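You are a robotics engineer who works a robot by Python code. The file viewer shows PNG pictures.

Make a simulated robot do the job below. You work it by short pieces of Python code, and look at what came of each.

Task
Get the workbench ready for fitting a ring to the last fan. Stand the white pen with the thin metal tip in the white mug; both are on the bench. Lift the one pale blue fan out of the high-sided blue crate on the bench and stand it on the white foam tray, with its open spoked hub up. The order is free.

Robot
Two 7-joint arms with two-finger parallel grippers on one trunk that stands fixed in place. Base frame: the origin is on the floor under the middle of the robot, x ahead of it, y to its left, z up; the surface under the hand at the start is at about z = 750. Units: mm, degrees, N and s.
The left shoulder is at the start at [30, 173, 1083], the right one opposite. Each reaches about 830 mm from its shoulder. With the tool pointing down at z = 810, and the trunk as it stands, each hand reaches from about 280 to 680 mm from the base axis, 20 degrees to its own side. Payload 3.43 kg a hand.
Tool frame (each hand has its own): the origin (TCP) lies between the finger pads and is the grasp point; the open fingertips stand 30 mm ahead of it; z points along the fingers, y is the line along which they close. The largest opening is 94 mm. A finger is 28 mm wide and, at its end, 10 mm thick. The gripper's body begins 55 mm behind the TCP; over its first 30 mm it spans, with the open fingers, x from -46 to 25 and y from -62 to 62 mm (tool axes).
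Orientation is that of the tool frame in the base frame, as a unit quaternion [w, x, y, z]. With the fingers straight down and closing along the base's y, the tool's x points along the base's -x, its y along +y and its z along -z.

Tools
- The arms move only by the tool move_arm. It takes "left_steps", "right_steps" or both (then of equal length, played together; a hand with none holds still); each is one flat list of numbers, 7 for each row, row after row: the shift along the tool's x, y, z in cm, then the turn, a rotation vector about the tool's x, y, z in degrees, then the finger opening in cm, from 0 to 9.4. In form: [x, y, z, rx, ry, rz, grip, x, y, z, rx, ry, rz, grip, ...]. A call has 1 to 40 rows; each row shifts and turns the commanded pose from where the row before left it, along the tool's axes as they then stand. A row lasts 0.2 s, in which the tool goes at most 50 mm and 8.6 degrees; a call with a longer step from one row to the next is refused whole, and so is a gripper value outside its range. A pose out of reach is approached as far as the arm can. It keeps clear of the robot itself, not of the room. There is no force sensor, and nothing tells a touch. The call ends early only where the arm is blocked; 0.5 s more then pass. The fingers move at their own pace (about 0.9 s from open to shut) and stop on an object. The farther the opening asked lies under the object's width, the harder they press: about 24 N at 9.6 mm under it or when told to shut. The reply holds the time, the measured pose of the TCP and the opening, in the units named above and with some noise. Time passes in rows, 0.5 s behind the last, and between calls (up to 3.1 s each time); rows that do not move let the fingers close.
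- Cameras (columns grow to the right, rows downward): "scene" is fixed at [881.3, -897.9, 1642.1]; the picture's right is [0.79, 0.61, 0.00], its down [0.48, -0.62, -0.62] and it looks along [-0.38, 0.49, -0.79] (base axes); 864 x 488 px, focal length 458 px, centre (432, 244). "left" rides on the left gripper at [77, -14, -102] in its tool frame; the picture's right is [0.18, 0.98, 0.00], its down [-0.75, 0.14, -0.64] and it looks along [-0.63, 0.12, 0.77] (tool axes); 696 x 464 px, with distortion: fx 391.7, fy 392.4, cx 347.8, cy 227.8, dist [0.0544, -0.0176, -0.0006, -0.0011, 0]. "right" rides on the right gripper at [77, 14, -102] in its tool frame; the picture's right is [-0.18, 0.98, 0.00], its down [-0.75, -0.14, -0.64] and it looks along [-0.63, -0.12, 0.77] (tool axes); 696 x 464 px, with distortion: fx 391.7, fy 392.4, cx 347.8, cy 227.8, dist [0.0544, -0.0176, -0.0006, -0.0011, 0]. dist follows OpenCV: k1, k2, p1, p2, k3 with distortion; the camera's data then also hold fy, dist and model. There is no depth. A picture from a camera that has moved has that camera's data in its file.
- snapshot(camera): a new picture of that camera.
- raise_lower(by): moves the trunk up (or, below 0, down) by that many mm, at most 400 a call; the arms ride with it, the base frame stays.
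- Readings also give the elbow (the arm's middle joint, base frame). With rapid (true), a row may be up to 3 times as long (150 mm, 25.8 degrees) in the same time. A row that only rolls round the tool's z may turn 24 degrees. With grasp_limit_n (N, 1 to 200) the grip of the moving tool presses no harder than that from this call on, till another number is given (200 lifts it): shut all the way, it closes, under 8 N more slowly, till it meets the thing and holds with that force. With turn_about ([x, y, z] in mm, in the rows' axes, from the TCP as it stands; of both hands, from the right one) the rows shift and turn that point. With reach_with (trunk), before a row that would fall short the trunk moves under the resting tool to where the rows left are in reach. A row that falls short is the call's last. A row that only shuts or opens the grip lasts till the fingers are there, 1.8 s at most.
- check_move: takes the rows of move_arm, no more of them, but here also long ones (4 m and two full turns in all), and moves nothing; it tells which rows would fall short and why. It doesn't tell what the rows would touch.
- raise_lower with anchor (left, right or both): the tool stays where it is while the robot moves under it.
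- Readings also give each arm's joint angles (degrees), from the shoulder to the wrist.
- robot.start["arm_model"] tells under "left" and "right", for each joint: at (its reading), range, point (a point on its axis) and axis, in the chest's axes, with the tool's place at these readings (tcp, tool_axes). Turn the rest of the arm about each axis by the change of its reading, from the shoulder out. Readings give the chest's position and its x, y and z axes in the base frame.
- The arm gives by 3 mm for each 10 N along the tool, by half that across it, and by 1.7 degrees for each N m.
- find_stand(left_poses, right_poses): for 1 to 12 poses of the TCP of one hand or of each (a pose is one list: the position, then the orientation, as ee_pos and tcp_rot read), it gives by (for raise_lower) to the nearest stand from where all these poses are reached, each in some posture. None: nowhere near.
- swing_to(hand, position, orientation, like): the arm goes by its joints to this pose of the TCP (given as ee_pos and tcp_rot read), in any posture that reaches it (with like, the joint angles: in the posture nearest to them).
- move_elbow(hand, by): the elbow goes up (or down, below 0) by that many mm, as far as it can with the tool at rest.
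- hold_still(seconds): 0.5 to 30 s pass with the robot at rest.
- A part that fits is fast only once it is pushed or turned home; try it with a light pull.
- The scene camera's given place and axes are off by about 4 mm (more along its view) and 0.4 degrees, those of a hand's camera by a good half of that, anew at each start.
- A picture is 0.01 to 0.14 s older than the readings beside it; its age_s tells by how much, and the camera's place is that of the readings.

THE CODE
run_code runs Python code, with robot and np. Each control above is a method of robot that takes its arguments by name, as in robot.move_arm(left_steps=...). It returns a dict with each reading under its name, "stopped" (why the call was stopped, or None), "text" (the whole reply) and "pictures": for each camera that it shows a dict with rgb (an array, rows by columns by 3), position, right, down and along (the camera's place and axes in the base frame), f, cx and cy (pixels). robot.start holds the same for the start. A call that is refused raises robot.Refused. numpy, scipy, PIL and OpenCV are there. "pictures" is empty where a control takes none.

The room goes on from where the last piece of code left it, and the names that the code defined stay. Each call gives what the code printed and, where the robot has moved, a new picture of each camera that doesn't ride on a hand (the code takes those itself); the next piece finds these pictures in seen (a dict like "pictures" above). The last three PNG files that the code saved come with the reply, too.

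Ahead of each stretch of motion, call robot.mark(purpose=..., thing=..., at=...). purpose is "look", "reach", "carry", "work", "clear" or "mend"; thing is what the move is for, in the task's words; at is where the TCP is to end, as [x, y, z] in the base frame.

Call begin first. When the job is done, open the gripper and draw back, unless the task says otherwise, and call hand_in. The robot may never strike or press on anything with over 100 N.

Request:
begin()

```text
The code runs in /workdir/runs/start0.
time_s: 0.0
left_ee_pos: [424.3, -67.3, 1128.3]
left_tcp_rot: [0.0, 0.001, 1.0, 0.0]
left_gripper_width: 94.0
left_joint angles: [-40.1, 35.6, -2.8, 78.7, -14.4, 78.6, 42.1]
left_elbow: [196.2, 126.9, 1358.9]
right_ee_pos: [392.1, -459.5, 1074.6]
right_tcp_rot: [0.0, 0.0, 1.0, 0.0]
right_gripper_width: 94.2
right_joint angles: [28.2, 14.6, -1.2, 86.0, -18.2, 70.2, -24.4]
right_elbow: [129.3, -330.8, 1351.4]
trunk travel left (down, up): [-200.0, 210.0]
chest position: [0.1, -0.9, 1083.2]
chest axes: [[1.0, 0.0, 0.0], [0.0, 1.0, 0.0], [0.0, 0.0, 1.0]]
at 0 s; pictures: scene
```

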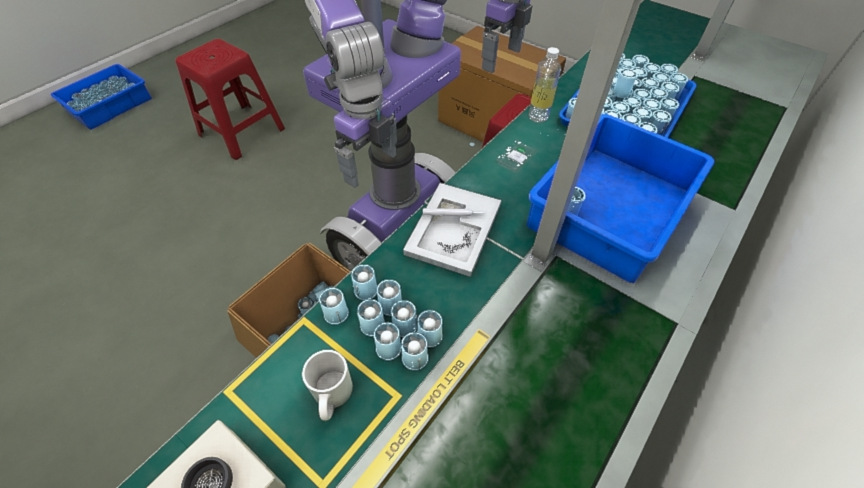

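```python
from PIL import Image
import numpy as np
print(robot.start.keys())
print(robot.start['arm_model'])
P={}
for c in ['scene','left','right']:
    r=robot.snapshot(camera=c)
    p=r['pictures'][c]; P[c]=p
    print({k:v for k,v in p.items() if k!='rgb'})
im=Image.fromarray(P['scene']['rgb']).crop((380,80,740,320)).resize((1440,960),Image.LANCZOS); im.save('s.png')
Image.fromarray(P['left']['rgb']).resize((1392,928),Image.LANCZOS).save('l.png')
Image.fromarray(P['right']['rgb']).resize((1392,928),Image.LANCZOS).save('r.png')
```

```text
dict_keys(['stopped', 'text', 'time_s', 'left_ee_pos', 'left_tcp_rot', 'left_gripper_width', 'left_joint angles', 'left_elbow', 'right_ee_pos', 'right_tcp_rot', 'right_gripper_width', 'right_joint angles', 'right_elbow', 'trunk travel left (down, up)', 'chest position', 'chest axes', 'pictures', 'arm_model'])
{'left': {'at': [-40.09, 35.6, -2.81, 78.66, -14.42, 78.64, 42.08], 'range': [[-129.0, 129.0], [-84.0, 118.0], [-147.0, 147.0], [2.0, 147.0], [-164.0, 164.0], [-115.0, 115.0], [-172.0, 172.0]], 'point': [[30.0, 119.2, -148.5], [30.0, 173.4, 0.0], [73.1, 166.4, 86.3], [196.7, 126.5, 274.2], [277.0, 66.0, 289.2], [424.3, -67.0, 249.3], [424.3, -67.0, 179.3]], 'axis': [[0.0, 0.3429, 0.9394], [0.644, 0.7187, -0.2623], [-0.4453, 0.0733, -0.8924], [0.6127, 0.7517, -0.244], [-0.7277, 0.657, 0.1969], [0.6702, 0.7422, 0.0001], [-0.0002, 0.0, 1.0]], 'slides': [False, False, False, False, False, False, False], 'tcp': [424.3, -67.0, 44.3], 'tool_axes': [[-1.0, -0.0001, -0.0002], [-0.0001, 1.0, 0.0], [0.0002, 0.0, -1.0]]}, 'right': {'at': [28.18, 14.58, -1.15, 86.02, -18.23, 70.25, -24.44], 'range': [[-129.0, 129.0], [-84.0, 118.0], [-147.0, 147.0], [2.0, 147.0], [-164.0, 164.0], [-115.0, 115.0], [-172.0, 172.0]], 'point': [[30.0, -119.2, -148.5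], [30.0, -173.4, 0.0], [51.5, -216.3, 84.0], [131.5, -329.2, 265.8], [218.8, -381.1, 265.4], [392.2, -459.9, 197.0], [392.2, -459.9, 127.0]], 'axis': [[0.0, 0.3429, -0.9394], [0.4722, 0.8281, 0.3023], [0.2219, -0.4435, 0.8684], [0.4892, 0.821, 0.2943], [0.8568, -0.3894, -0.3379], [0.4137, 0.9104, -0.0002], [0.0, -0.0002, -1.0]], 'slides': [False, False, False, False, False, False, False], 'tcp': [392.2, -459.9, -8.0], 'tool_axes': [[-1.0, 0.0, 0.0], [0.0, 1.0, -0.0002], [0.0, -0.0002, -1.0]]}}
{'position': array([ 881.3, -897.9, 1642.1]), 'right': array([0.7897, 0.6135, 0.    ]), 'down': array([ 0.4827, -0.6213, -0.6172]), 'along': array([-0.3787,  0.4874, -0.7868]), 'f': 458.3, 'cx': 432.0, 'cy': 244.0, 'age_s': 0.137}
{'position': array([ 347. ,  -81.8, 1228.9]), 'right': array([-1.844e-01,  9.829e-01,  1.000e-04]), 'down': array([0.7535, 0.1412, 0.6421]), 'along': array([ 0.6312,  0.1185, -0.7666]), 'f': 391.7, 'cx': 347.8, 'cy': 227.8, 'fy': 392.4, 'dist': array([ 0.0544, -0.0176, -0.0006, -0.0011,  0.    ]), 'model': 'radial', 'age_s': 0.125}
{'position': array([ 316.2, -444.5, 1177.1]), 'right': array([1.841e-01, 9.829e-01, 3.000e-04]), 'down': array([ 0.754 , -0.1414,  0.6415]), 'along': array([ 0.6305, -0.1178, -0.7672]), 'f': 391.7, 'cx': 347.8, 'cy': 227.8, 'fy': 392.4, 'dist': array([ 0.0544, -0.0176, -0.0006, -0.0011,  0.    ]), 'model': 'radial', 'age_s': 0.116}
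at 0 s; pictures: s.png, l.png, r.png
```

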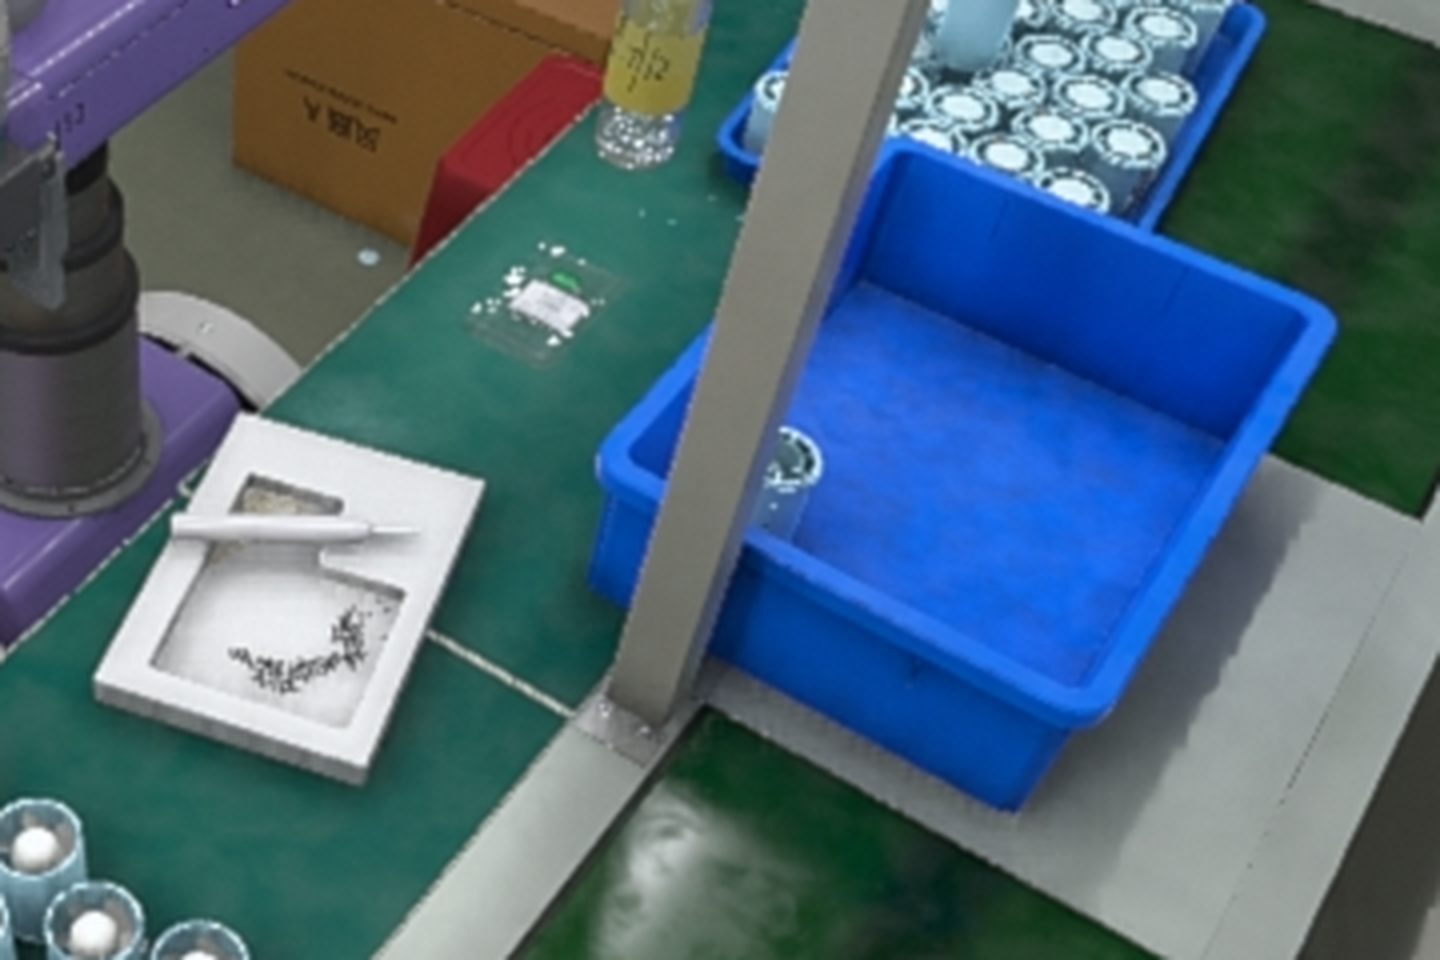

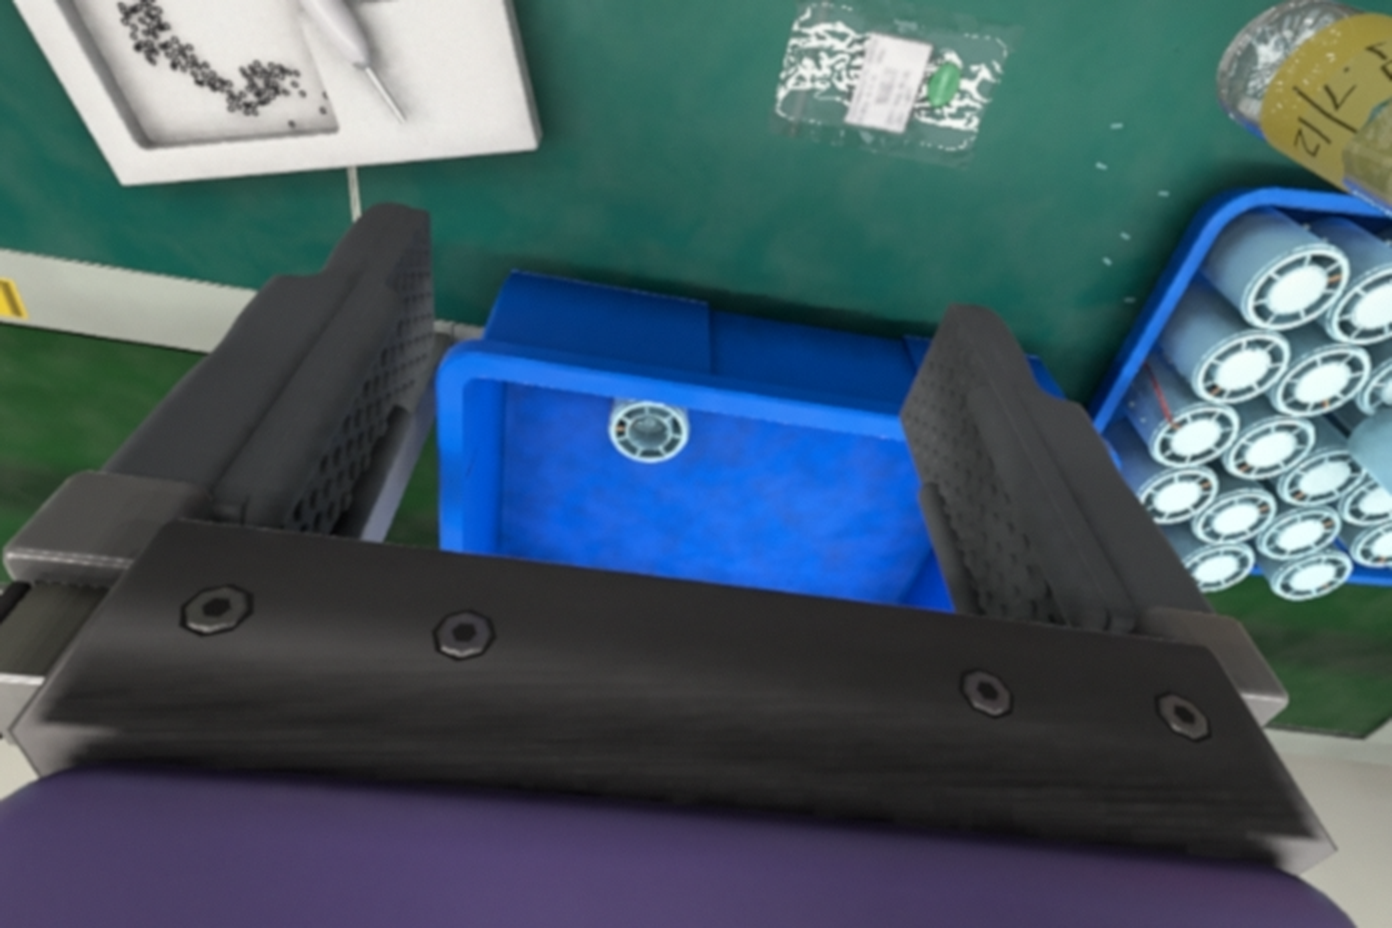

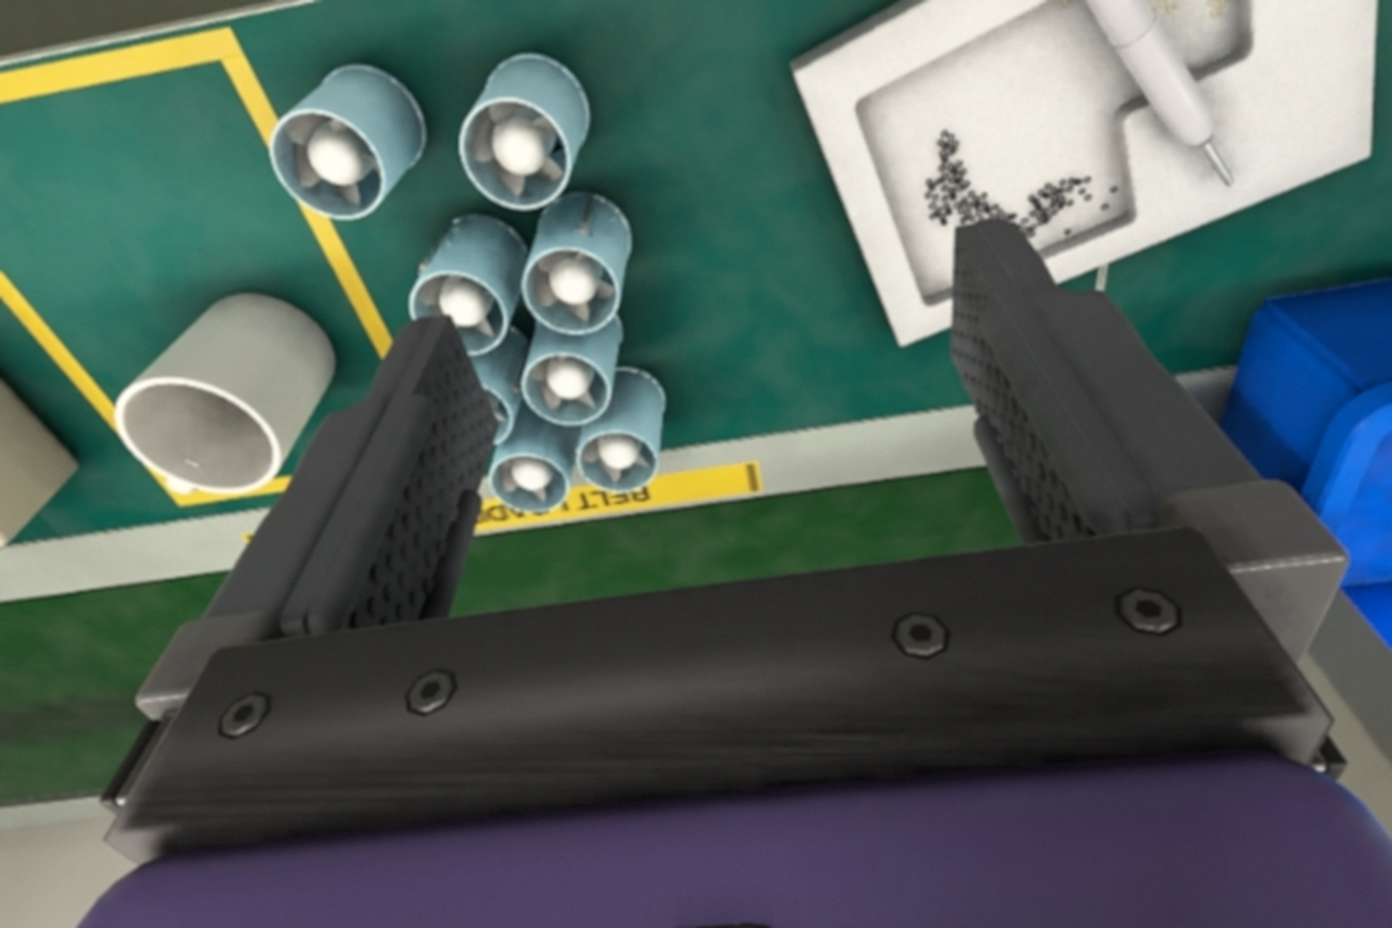

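```python
import cv2
from scipy.spatial.transform import Rotation as Rot
def ray(p,u,v):
    if 'dist' in p:
        K=np.array([[p['f'],0,p['cx']],[0,p['fy'],p['cy']],[0,0,1]])
        x,y=cv2.undistortPoints(np.array([[[u,v]]],float),K,np.array(p['dist']))[0,0]
    else:
        x=(u-p['cx'])/p['f'];y=(v-p['cy'])/p['f']
    d=x*np.array(p['right'])+y*np.array(p['down'])+np.array(p['along'])
    return np.array(p['position'],float),d/np.linalg.norm(d)
def onz(p,u,v,z):
    o,d=ray(p,u,v); return o+d*(z-o[2])/d[2]
def proj(p,X):
    X=np.atleast_2d(np.array(X,float))-np.array(p['position'])
    c=np.stack([X@p['right'],X@p['down'],X@p['along']],1)
    if 'dist' in p:
        K=np.array([[p['f'],0,p['cx']],[0,p['fy'],p['cy']],[0,0,1]])
        return cv2.projectPoints(c,np.zeros(3),np.zeros(3),K,np.array(p['dist']))[0][:,0]
    return np.stack([p['cx']+p['f']*c[:,0]/c[:,2],p['cy']+p['f']*c[:,1]/c[:,2]],1)
def tri(*obs):
    A=np.zeros((3,3));b=np.zeros(3);rs=[]
    for p,u,v in obs:
        o,d=ray(p,u,v);M=np.eye(3)-np.outer(d,d);A+=M;b+=M@o;rs.append((o,M))
    X=np.linalg.solve(A,b)
    return X.round(1),[round(float(np.linalg.norm(M@(X-o))),1) for o,M in rs]
def crop(p,box,s,name,step=10,pts=None):
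    x0,y0,x1,y1=box
    im=np.array(Image.fromarray(p['rgb']).crop(box).resize(((x1-x0)*s,(y1-y0)*s),Image.BICUBIC))
    im=np.ascontiguousarray(im)
    for u in range((x0//step+1)*step,x1,step):
        X=int((u-x0+.5)*s); cv2.line(im,(X,0),(X,8),(255,255,0),1); cv2.putText(im,str(u),(X-12,20),0,.38,(255,0,0),1)
    for v in range((y0//step+1)*step,y1,step):
        Y=int((v-y0+.5)*s); cv2.line(im,(0,Y),(8,Y),(255,255,0),1); cv2.putText(im,str(v),(10,Y+4),0,.38,(255,0,0),1)
    if pts is not None:
        for u,v in pts:
            cv2.circle(im,(int((u-x0+.5)*s),int((v-y0+.5)*s)),2,(255,0,0),-1)
    Image.fromarray(im).save(name)
crop(P['scene'],(395,175,515,285),9,'a.png')
crop(P['left'],(200,120,400,280),6,'b.png')
crop(P['scene'],(520,140,640,260),9,'c.png')
```

```text
at 0 s; pictures: a.png, b.png, c.png
```

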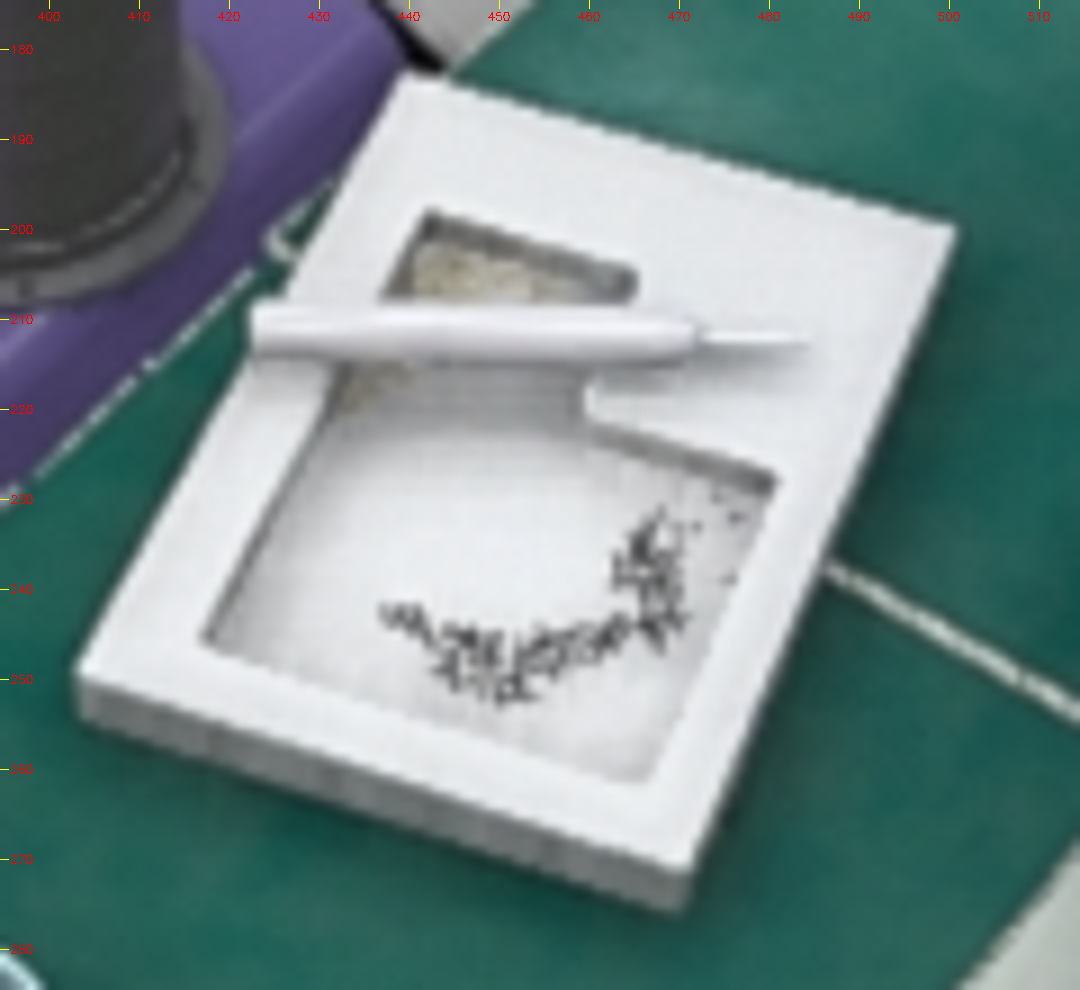

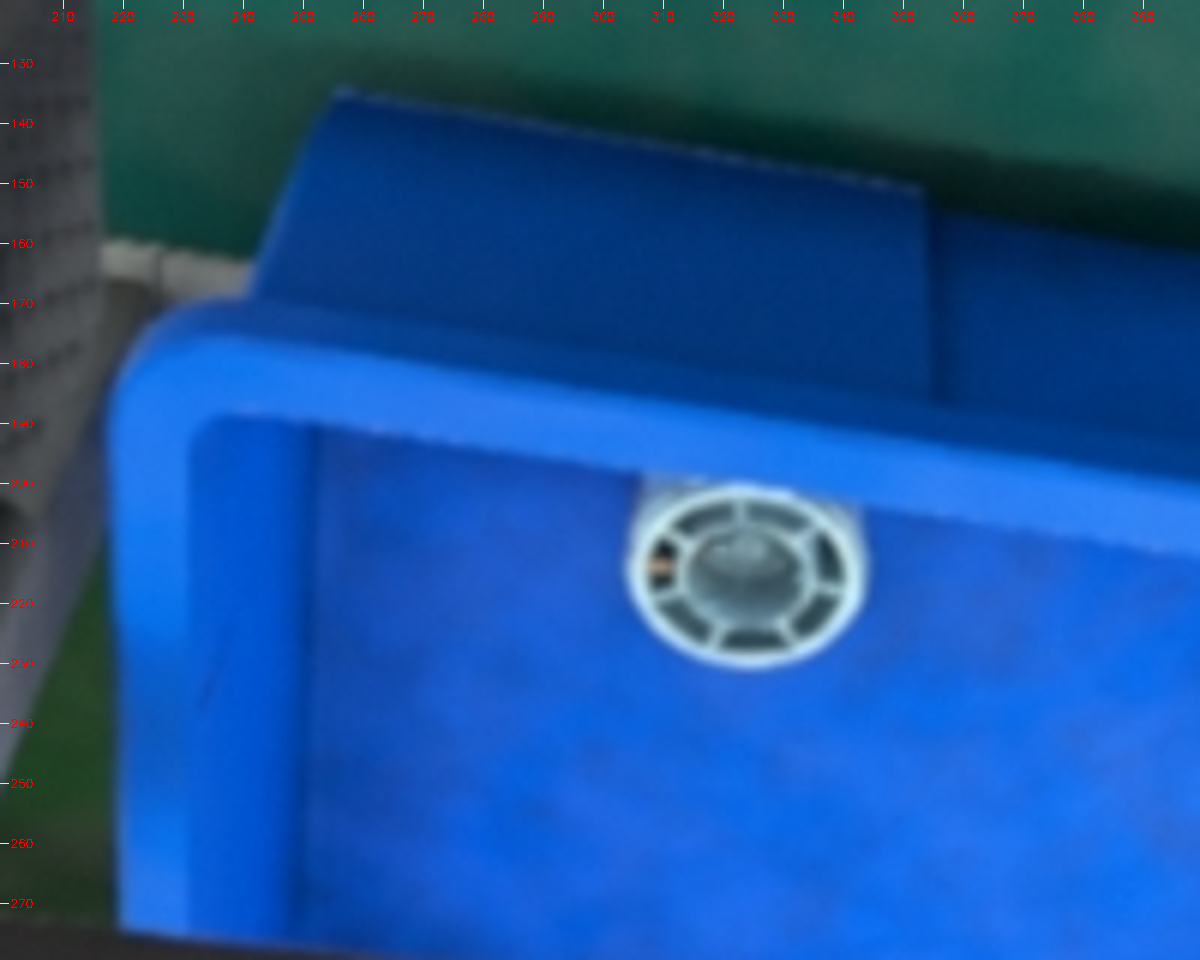

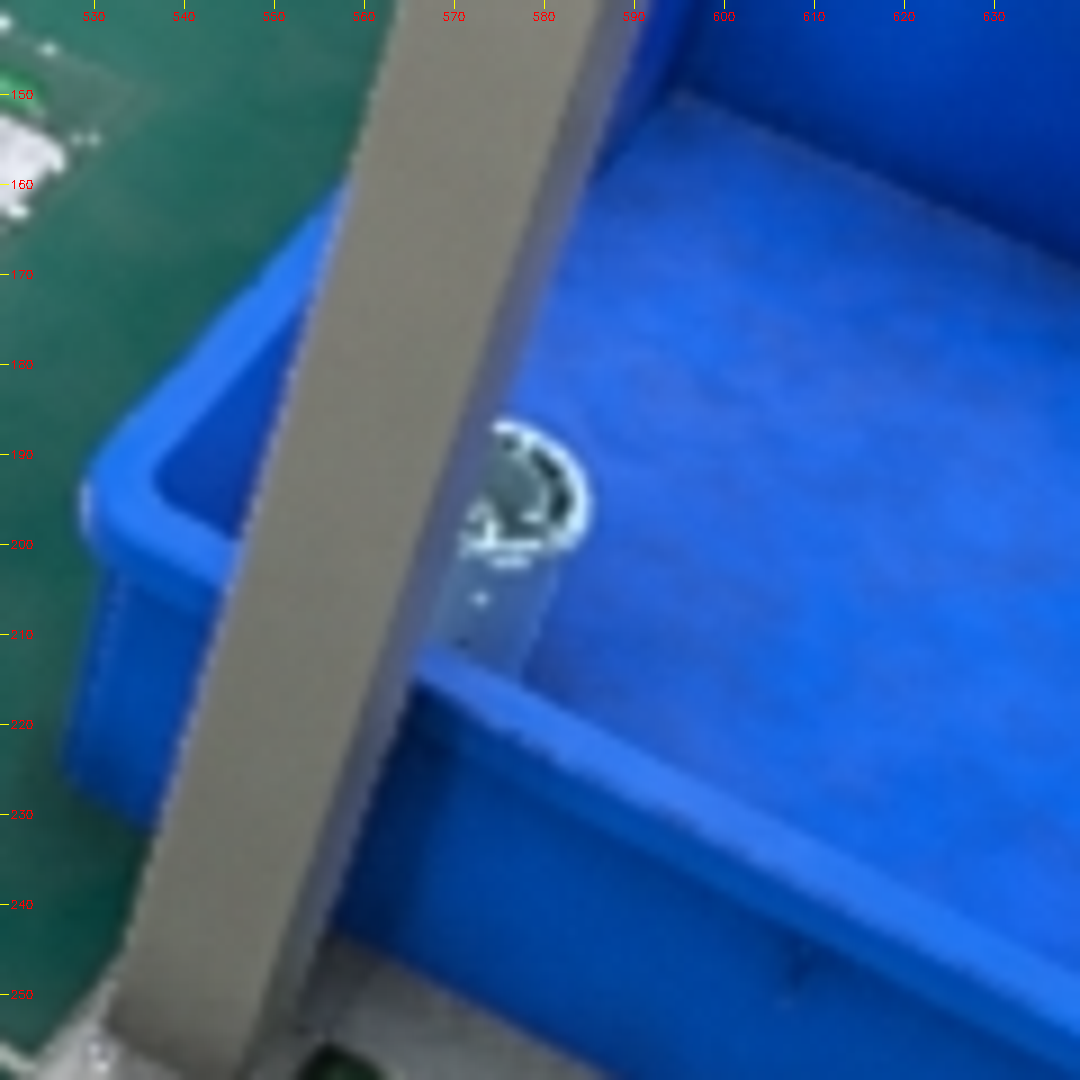

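```python
crop(P['right'],(380,0,696,190),4,'a.png',step=20)
crop(P['left'],(0,0,290,120),5,'b.png',step=10)
crop(P['scene'],(280,335,380,435),10,'c.png')
```

```text
at 0 s; pictures: a.png, b.png, c.png
```

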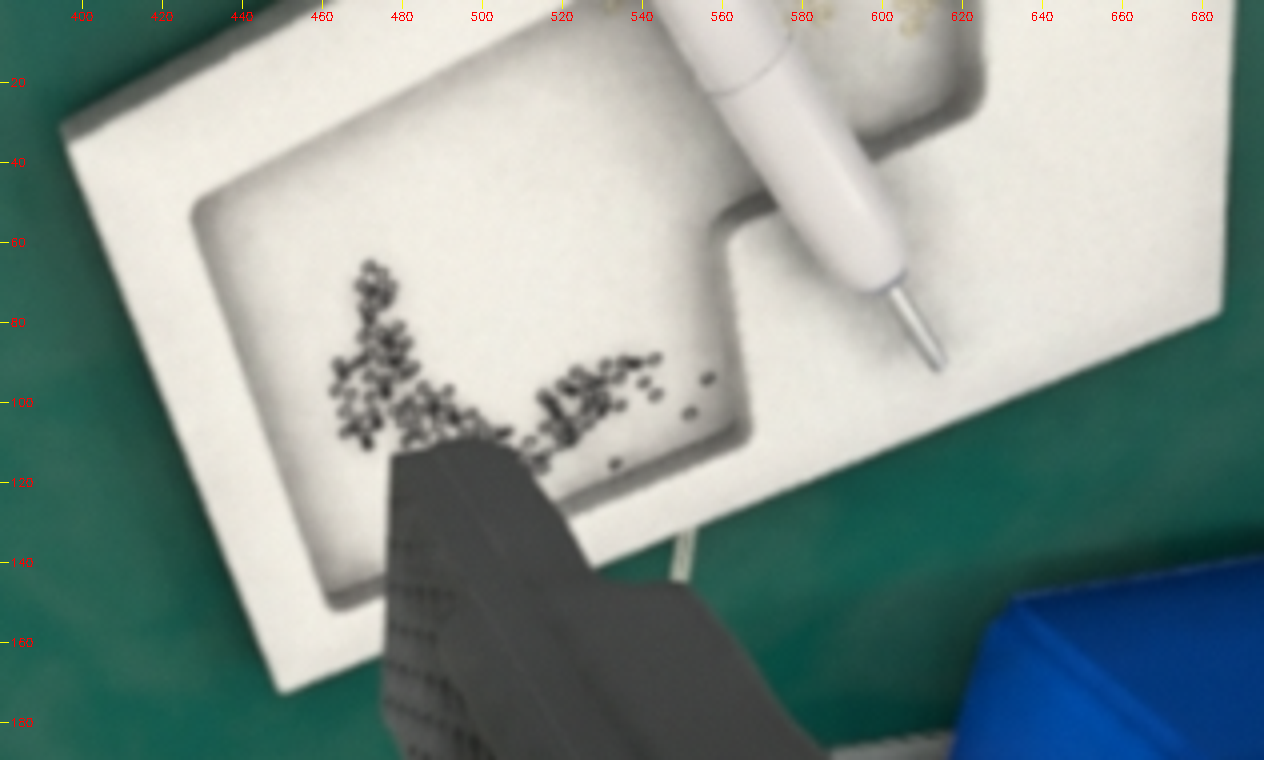

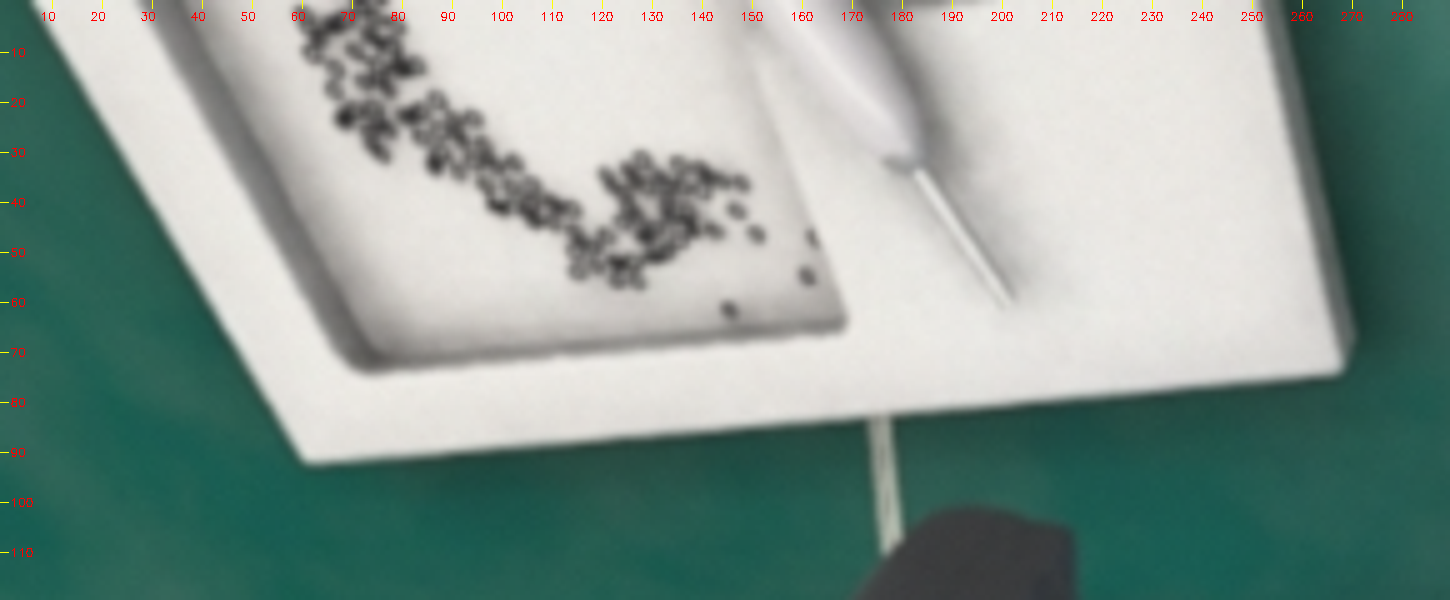

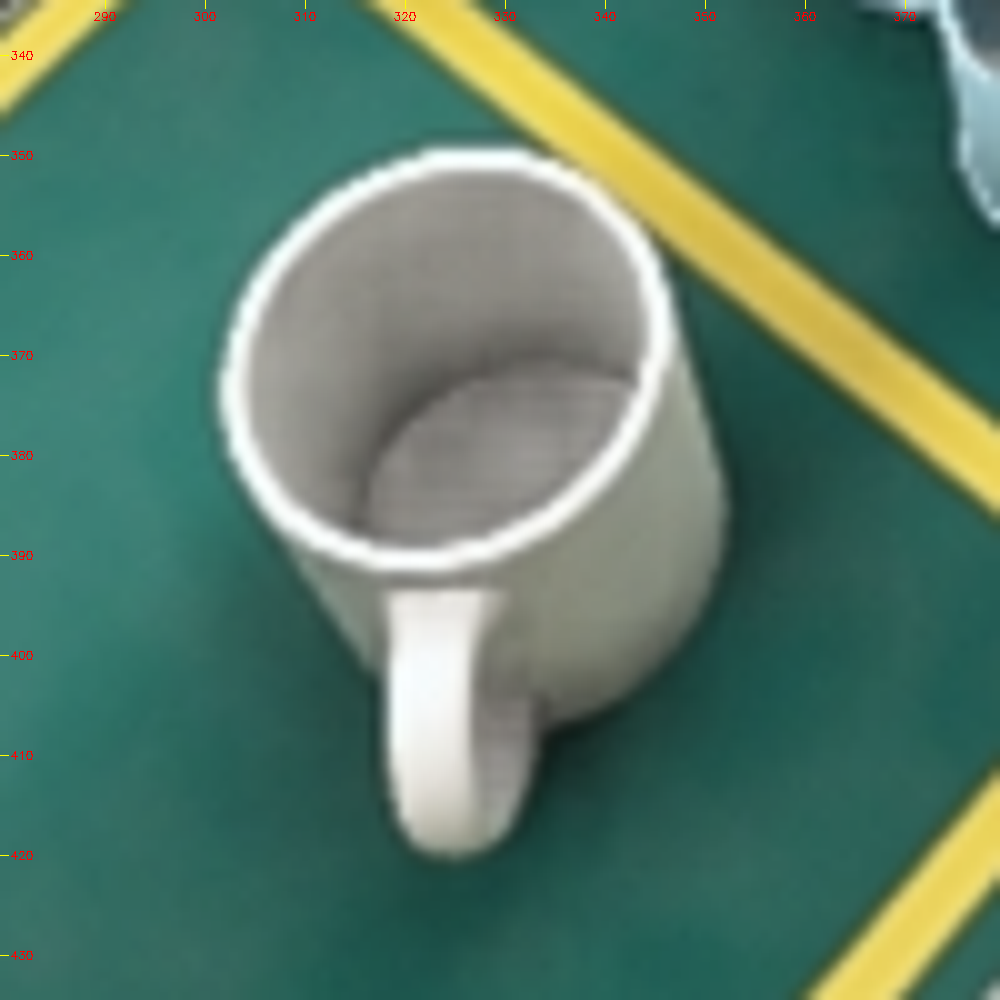

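```python
crop(P['right'],(30,130,200,270),7,'a.png',step=10)
crop(P['scene'],(500,0,760,300),4,'b.png',step=20)
crop(P['scene'],(290,250,460,390),7,'c.png',step=10)
```

```text
at 0 s; pictures: a.png, b.png, c.png
```

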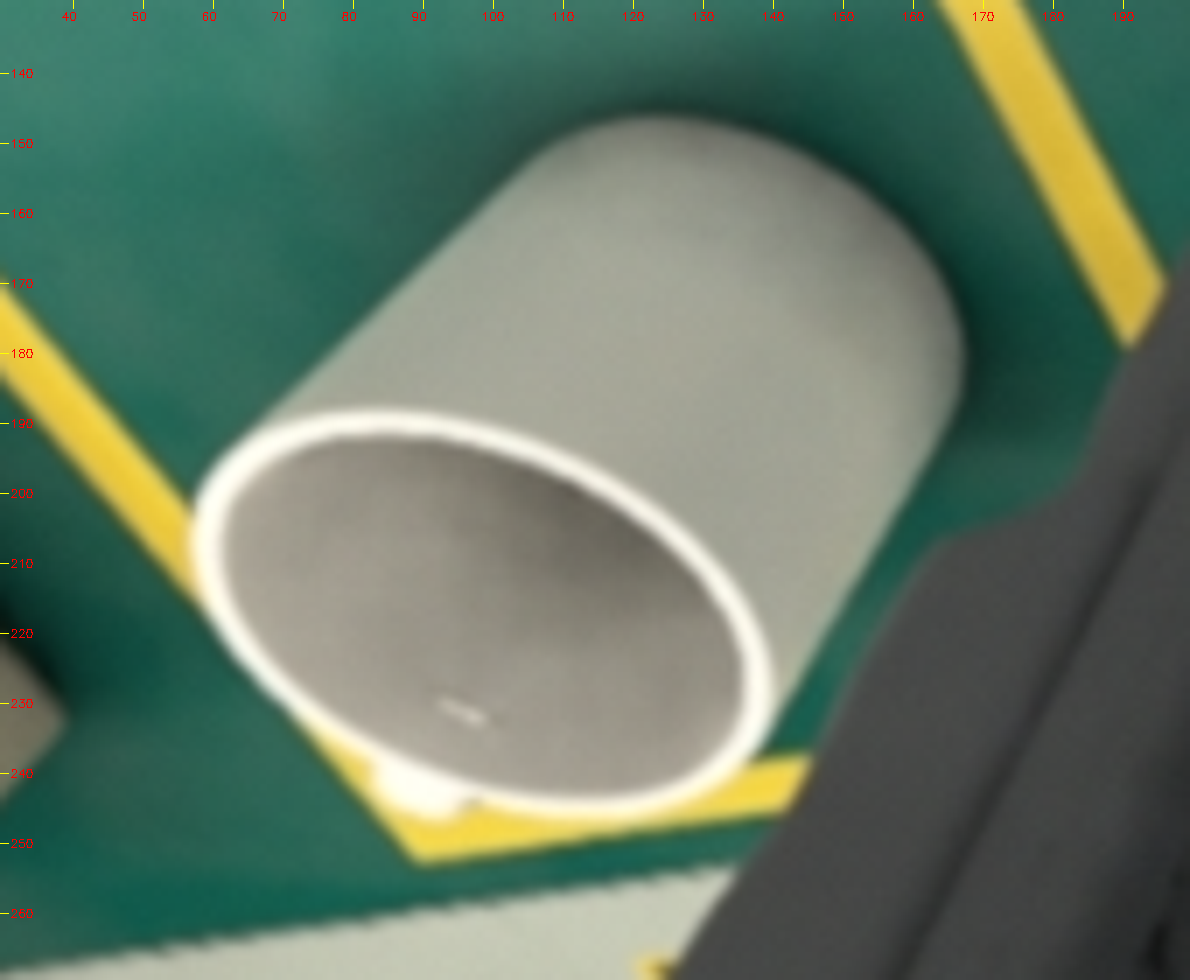

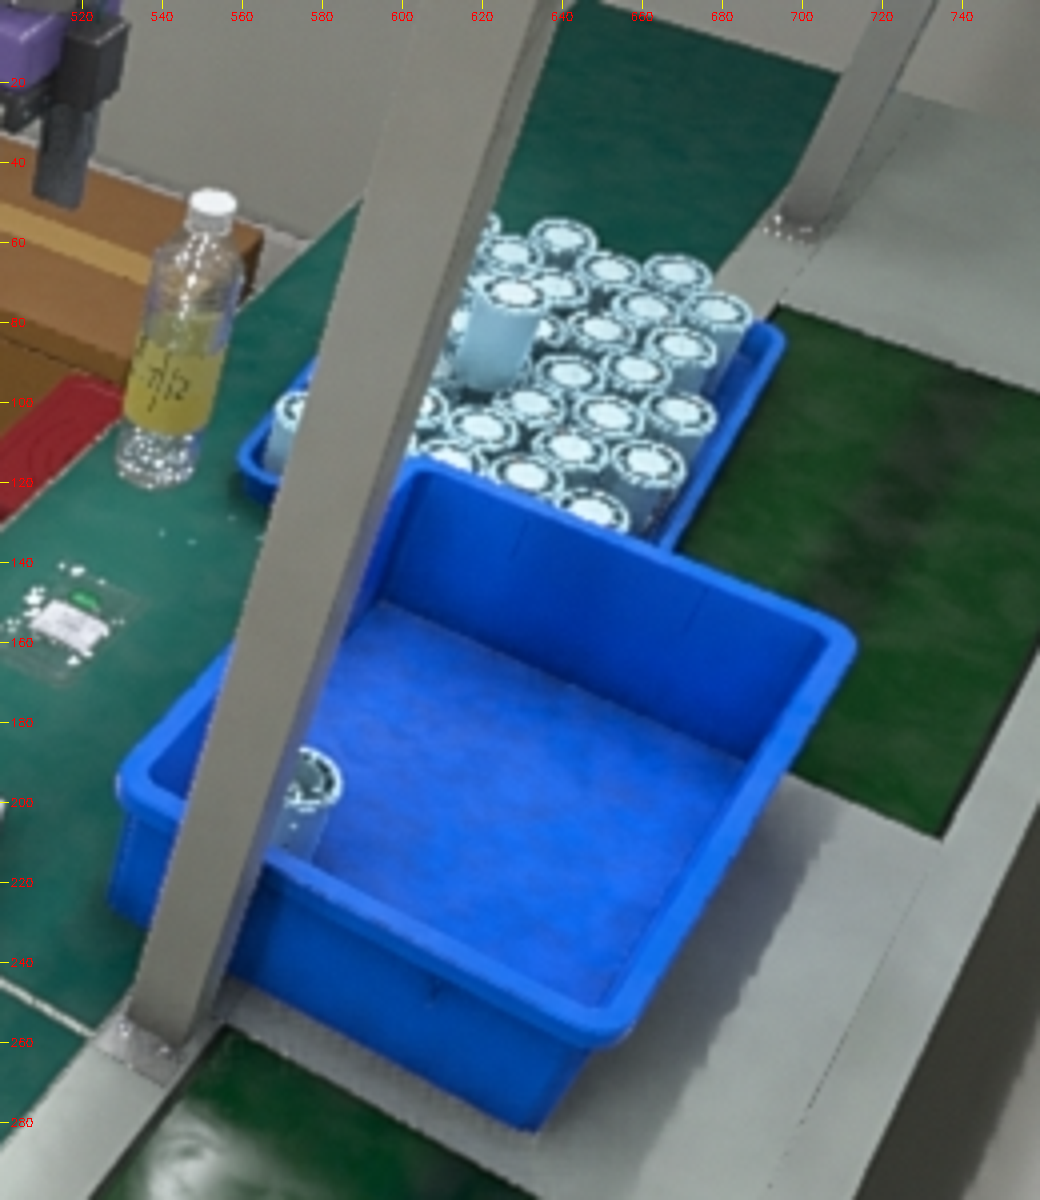

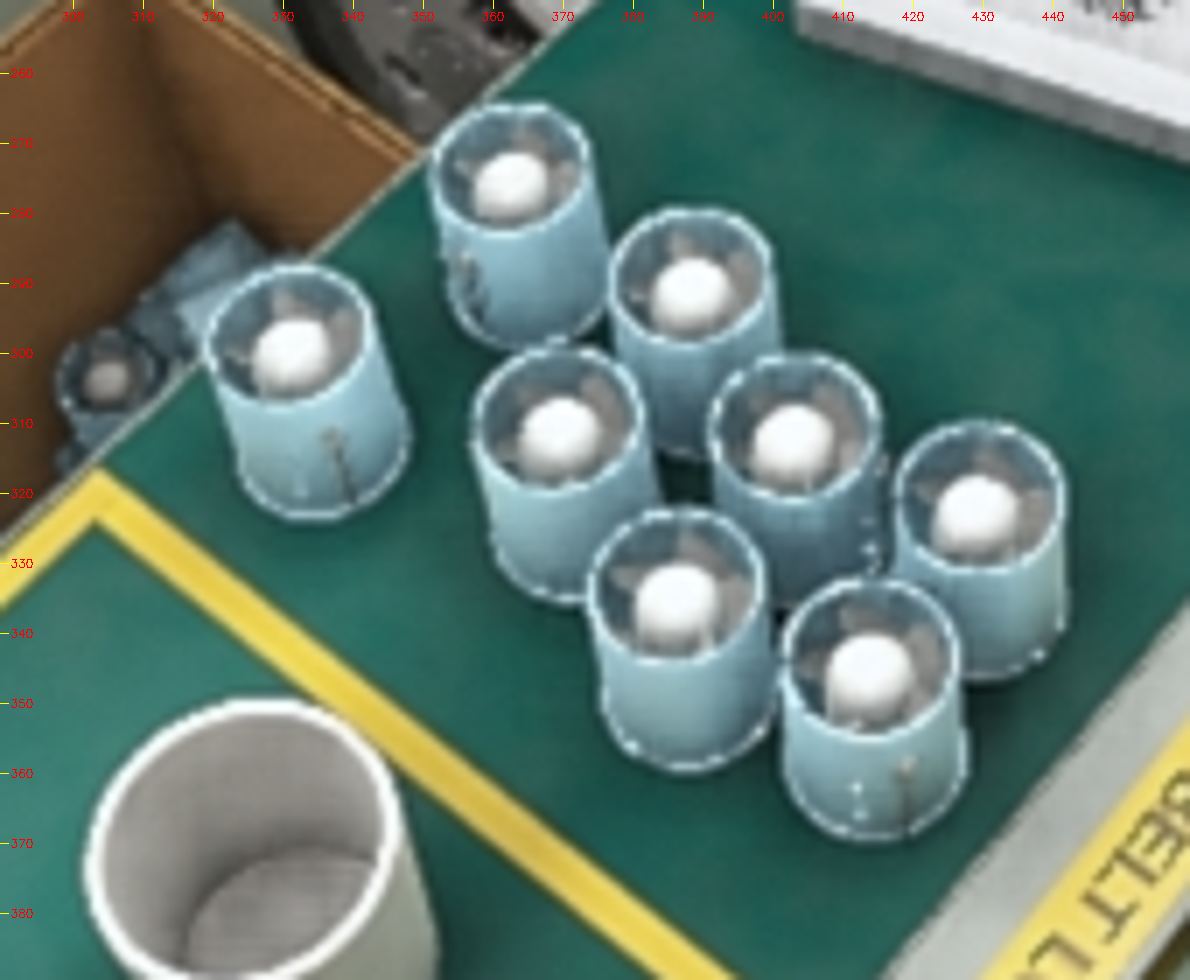

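```python
S,L,R_=P['scene'],P['left'],P['right']
print('tray corner far-right(-y)',tri((S,470.8,271.2),(L,60.5,92),(R_,449.7,172.5)))
print('tray corner far-left',tri((S,501,200),(L,268,74),(R_,685,77.5)))
print('tray corner near-right',tri((S,403,249),(R_,396.5,35.5)))
print('tray corner near-right bottom',tri((S,403.5,254),(R_,394.5,31)))
print('pocket far right',tri((S,466,262),(L,72,74.5),(R_,462,152.5)))
print('pocket far mid',tri((S,481.3,227),(L,169,65.5),(R_,567.5,110)))
print('pocket near right',tri((S,416.5,246),(R_,427,51)))
print('pocket inner corner',tri((S,459.3,221),(R_,561,58.5)))
print('pocket left', tri((S,465.7,204.5),(R_,626,26)))
print('pen tip',tri((S,484,212),(L,201.5,60.5),(R_,614.5,92)))
print('pen neck',tri((S,472,212),(L,181.5,33),(R_,602.5,70.5)))
print('dot',tri((S,475.7,239),(L,145.5,61.5),(R_,533.3,115.3)))
print('dot',tri((S,476.3,232),(L,161,54.7),(R_,552,102.7)))
print('yellow corner',tri((S,303.8,316.5),(R_,115,14)), onz(S,303.8,316.5,750), onz(R_,115,14,750))
print('mug',tri((S,324.2,370.3),(R_,98.5,217)))
print('fan top',tri((S,576,193.8),(L,324,215.3)))
print('fan 1 top',tri((S,331,297),(R_,164,81)))
print('fan 2 top',tri((S,363,273.5),(R_,258,76.5)))
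print('crate corner bottom', tri((S,526.5,225),(L,255.5,134.5),(R_,633,149)))
print('crate inner top corner',tri((S,536.5,193.5),(L,233,191)))
for nm,uv in dict(post1=(531.5,253.5),post2=(546,260.5),post3=(553,250)).items(): print(nm,onz(S,*uv,752))
print('tray corner near-left',onz(S,439.5,182.5,770))
print('pen end',onz(S,422.5,211,779))
```

```text
tray corner far-right(-y) (array([ 582.9, -371. ,  776.9]), [1.3, 1.5, 0.6])
tray corner far-left (array([ 516.8, -141.1,  776.8]), [3.0, 2.2, 2.2])
tray corner near-right (array([ 422. , -418.4,  781.2]), [0.2, 0.2])
tray corner near-right bottom (array([ 422.7, -418.7,  762.4]), [0.3, 0.3])
pocket far right (array([ 559.6, -355.4,  775.1]), [0.9, 1.0, 1.5])
pocket far mid (array([ 528.2, -248.2,  777.9]), [2.1, 1.9, 1.9])
pocket near right (array([ 441.1, -391.3,  780.3]), [0.2, 0.2])
pocket inner corner (array([ 474.4, -264.2,  777.9]), [0.8, 0.8])
pocket left (array([ 456. , -212. ,  780.6]), [1.9, 1.9])
pen tip (array([ 511.6, -211.1,  788.4]), [1.9, 1.9, 2.9])
pen neck (array([ 487.6, -228.7,  788.8]), [1.0, 1.3, 1.8])
dot (array([ 533.8, -277.9,  765.2]), [1.3, 1.7, 1.3])
dot (array([ 522.8, -260. ,  766. ]), [1.9, 1.9, 1.8])
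yellow corner (array([ 361.2, -678.4,  757.8]), [3.5, 3.5]) [ 353.52402105 -678.51501724  750.        ] [ 364.4854474 -679.9441488  750.       ]
mug (array([ 524.1, -753.4,  845.9]), [2.3, 2.3])
fan top (array([670.3, -50.8, 823. ]), [4.4, 4.4])
fan 1 top (array([ 409.4, -629. ,  823.8]), [2.4, 2.4])
fan 2 top (array([ 420.5, -545.5,  824.1]), [1.3, 1.3])
crate corner bottom (array([ 605.5, -155.6,  755.6]), [2.5, 2.5, 1.0])
crate inner top corner (array([ 611.7, -158. ,  875.7]), [2.0, 2.0])
post1 [ 661.7287311  -221.39630602  752.        ]
post2 [ 699.88784961 -218.36425448  752.        ]
post3 [ 697.78346446 -179.84303663  752.        ]
tray corner near-left [ 347.92529597 -178.37778643  770.        ]
pen end [ 381.56399484 -293.99869985  779.        ]
at 0 s; pictures: none, as the robot has not moved
```

```python
def pose(r,h):
    q=r[h+'_tcp_rot']; return np.array(r[h+'_ee_pos'],float),Rot.from_quat([q[1],q[2],q[3],q[0]]).as_matrix()
pr,Rr=pose(robot.start,'right'); pl,Rl=pose(robot.start,'left')
tp=np.array([[0,0,0],[0,47,30],[0,-47,30],[77,14,-102],[25,62,-55],[25,-62,-55],[-46,62,-55],[-46,-62,-55],[25,-62,-85],[-46,-62,-85],[0,0,-205]])
crop(S,(300,20,420,200),6,'a.png',pts=proj(S,pr+tp@Rr.T))
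tp[3,1]=-14
crop(S,(450,0,560,90),10,'b.png',pts=proj(S,pl+tp@Rl.T))
print(proj(S,pr+tp@Rr.T).round(), proj(S,pl+tp@Rl.T).round())
```

```text
[[368. 158.]
 [387. 157.]
 [353. 184.]
 [323.  99.]
 [378. 112.]
 [329. 147.]
 [408. 127.]
 [360. 164.]
 [326. 133.]
 [357. 150.]
 [353.  53.]] [[501.  48.]
 [511.  52.]
 [488.  71.]
 [471.  -9.]
 [510.   8.]
 [477.  31.]
 [539.  18.]
 [507.  42.]
 [479.  16.]
 [510.  27.]
 [515. -61.]]
at 0 s; pictures: a.png, b.png
```

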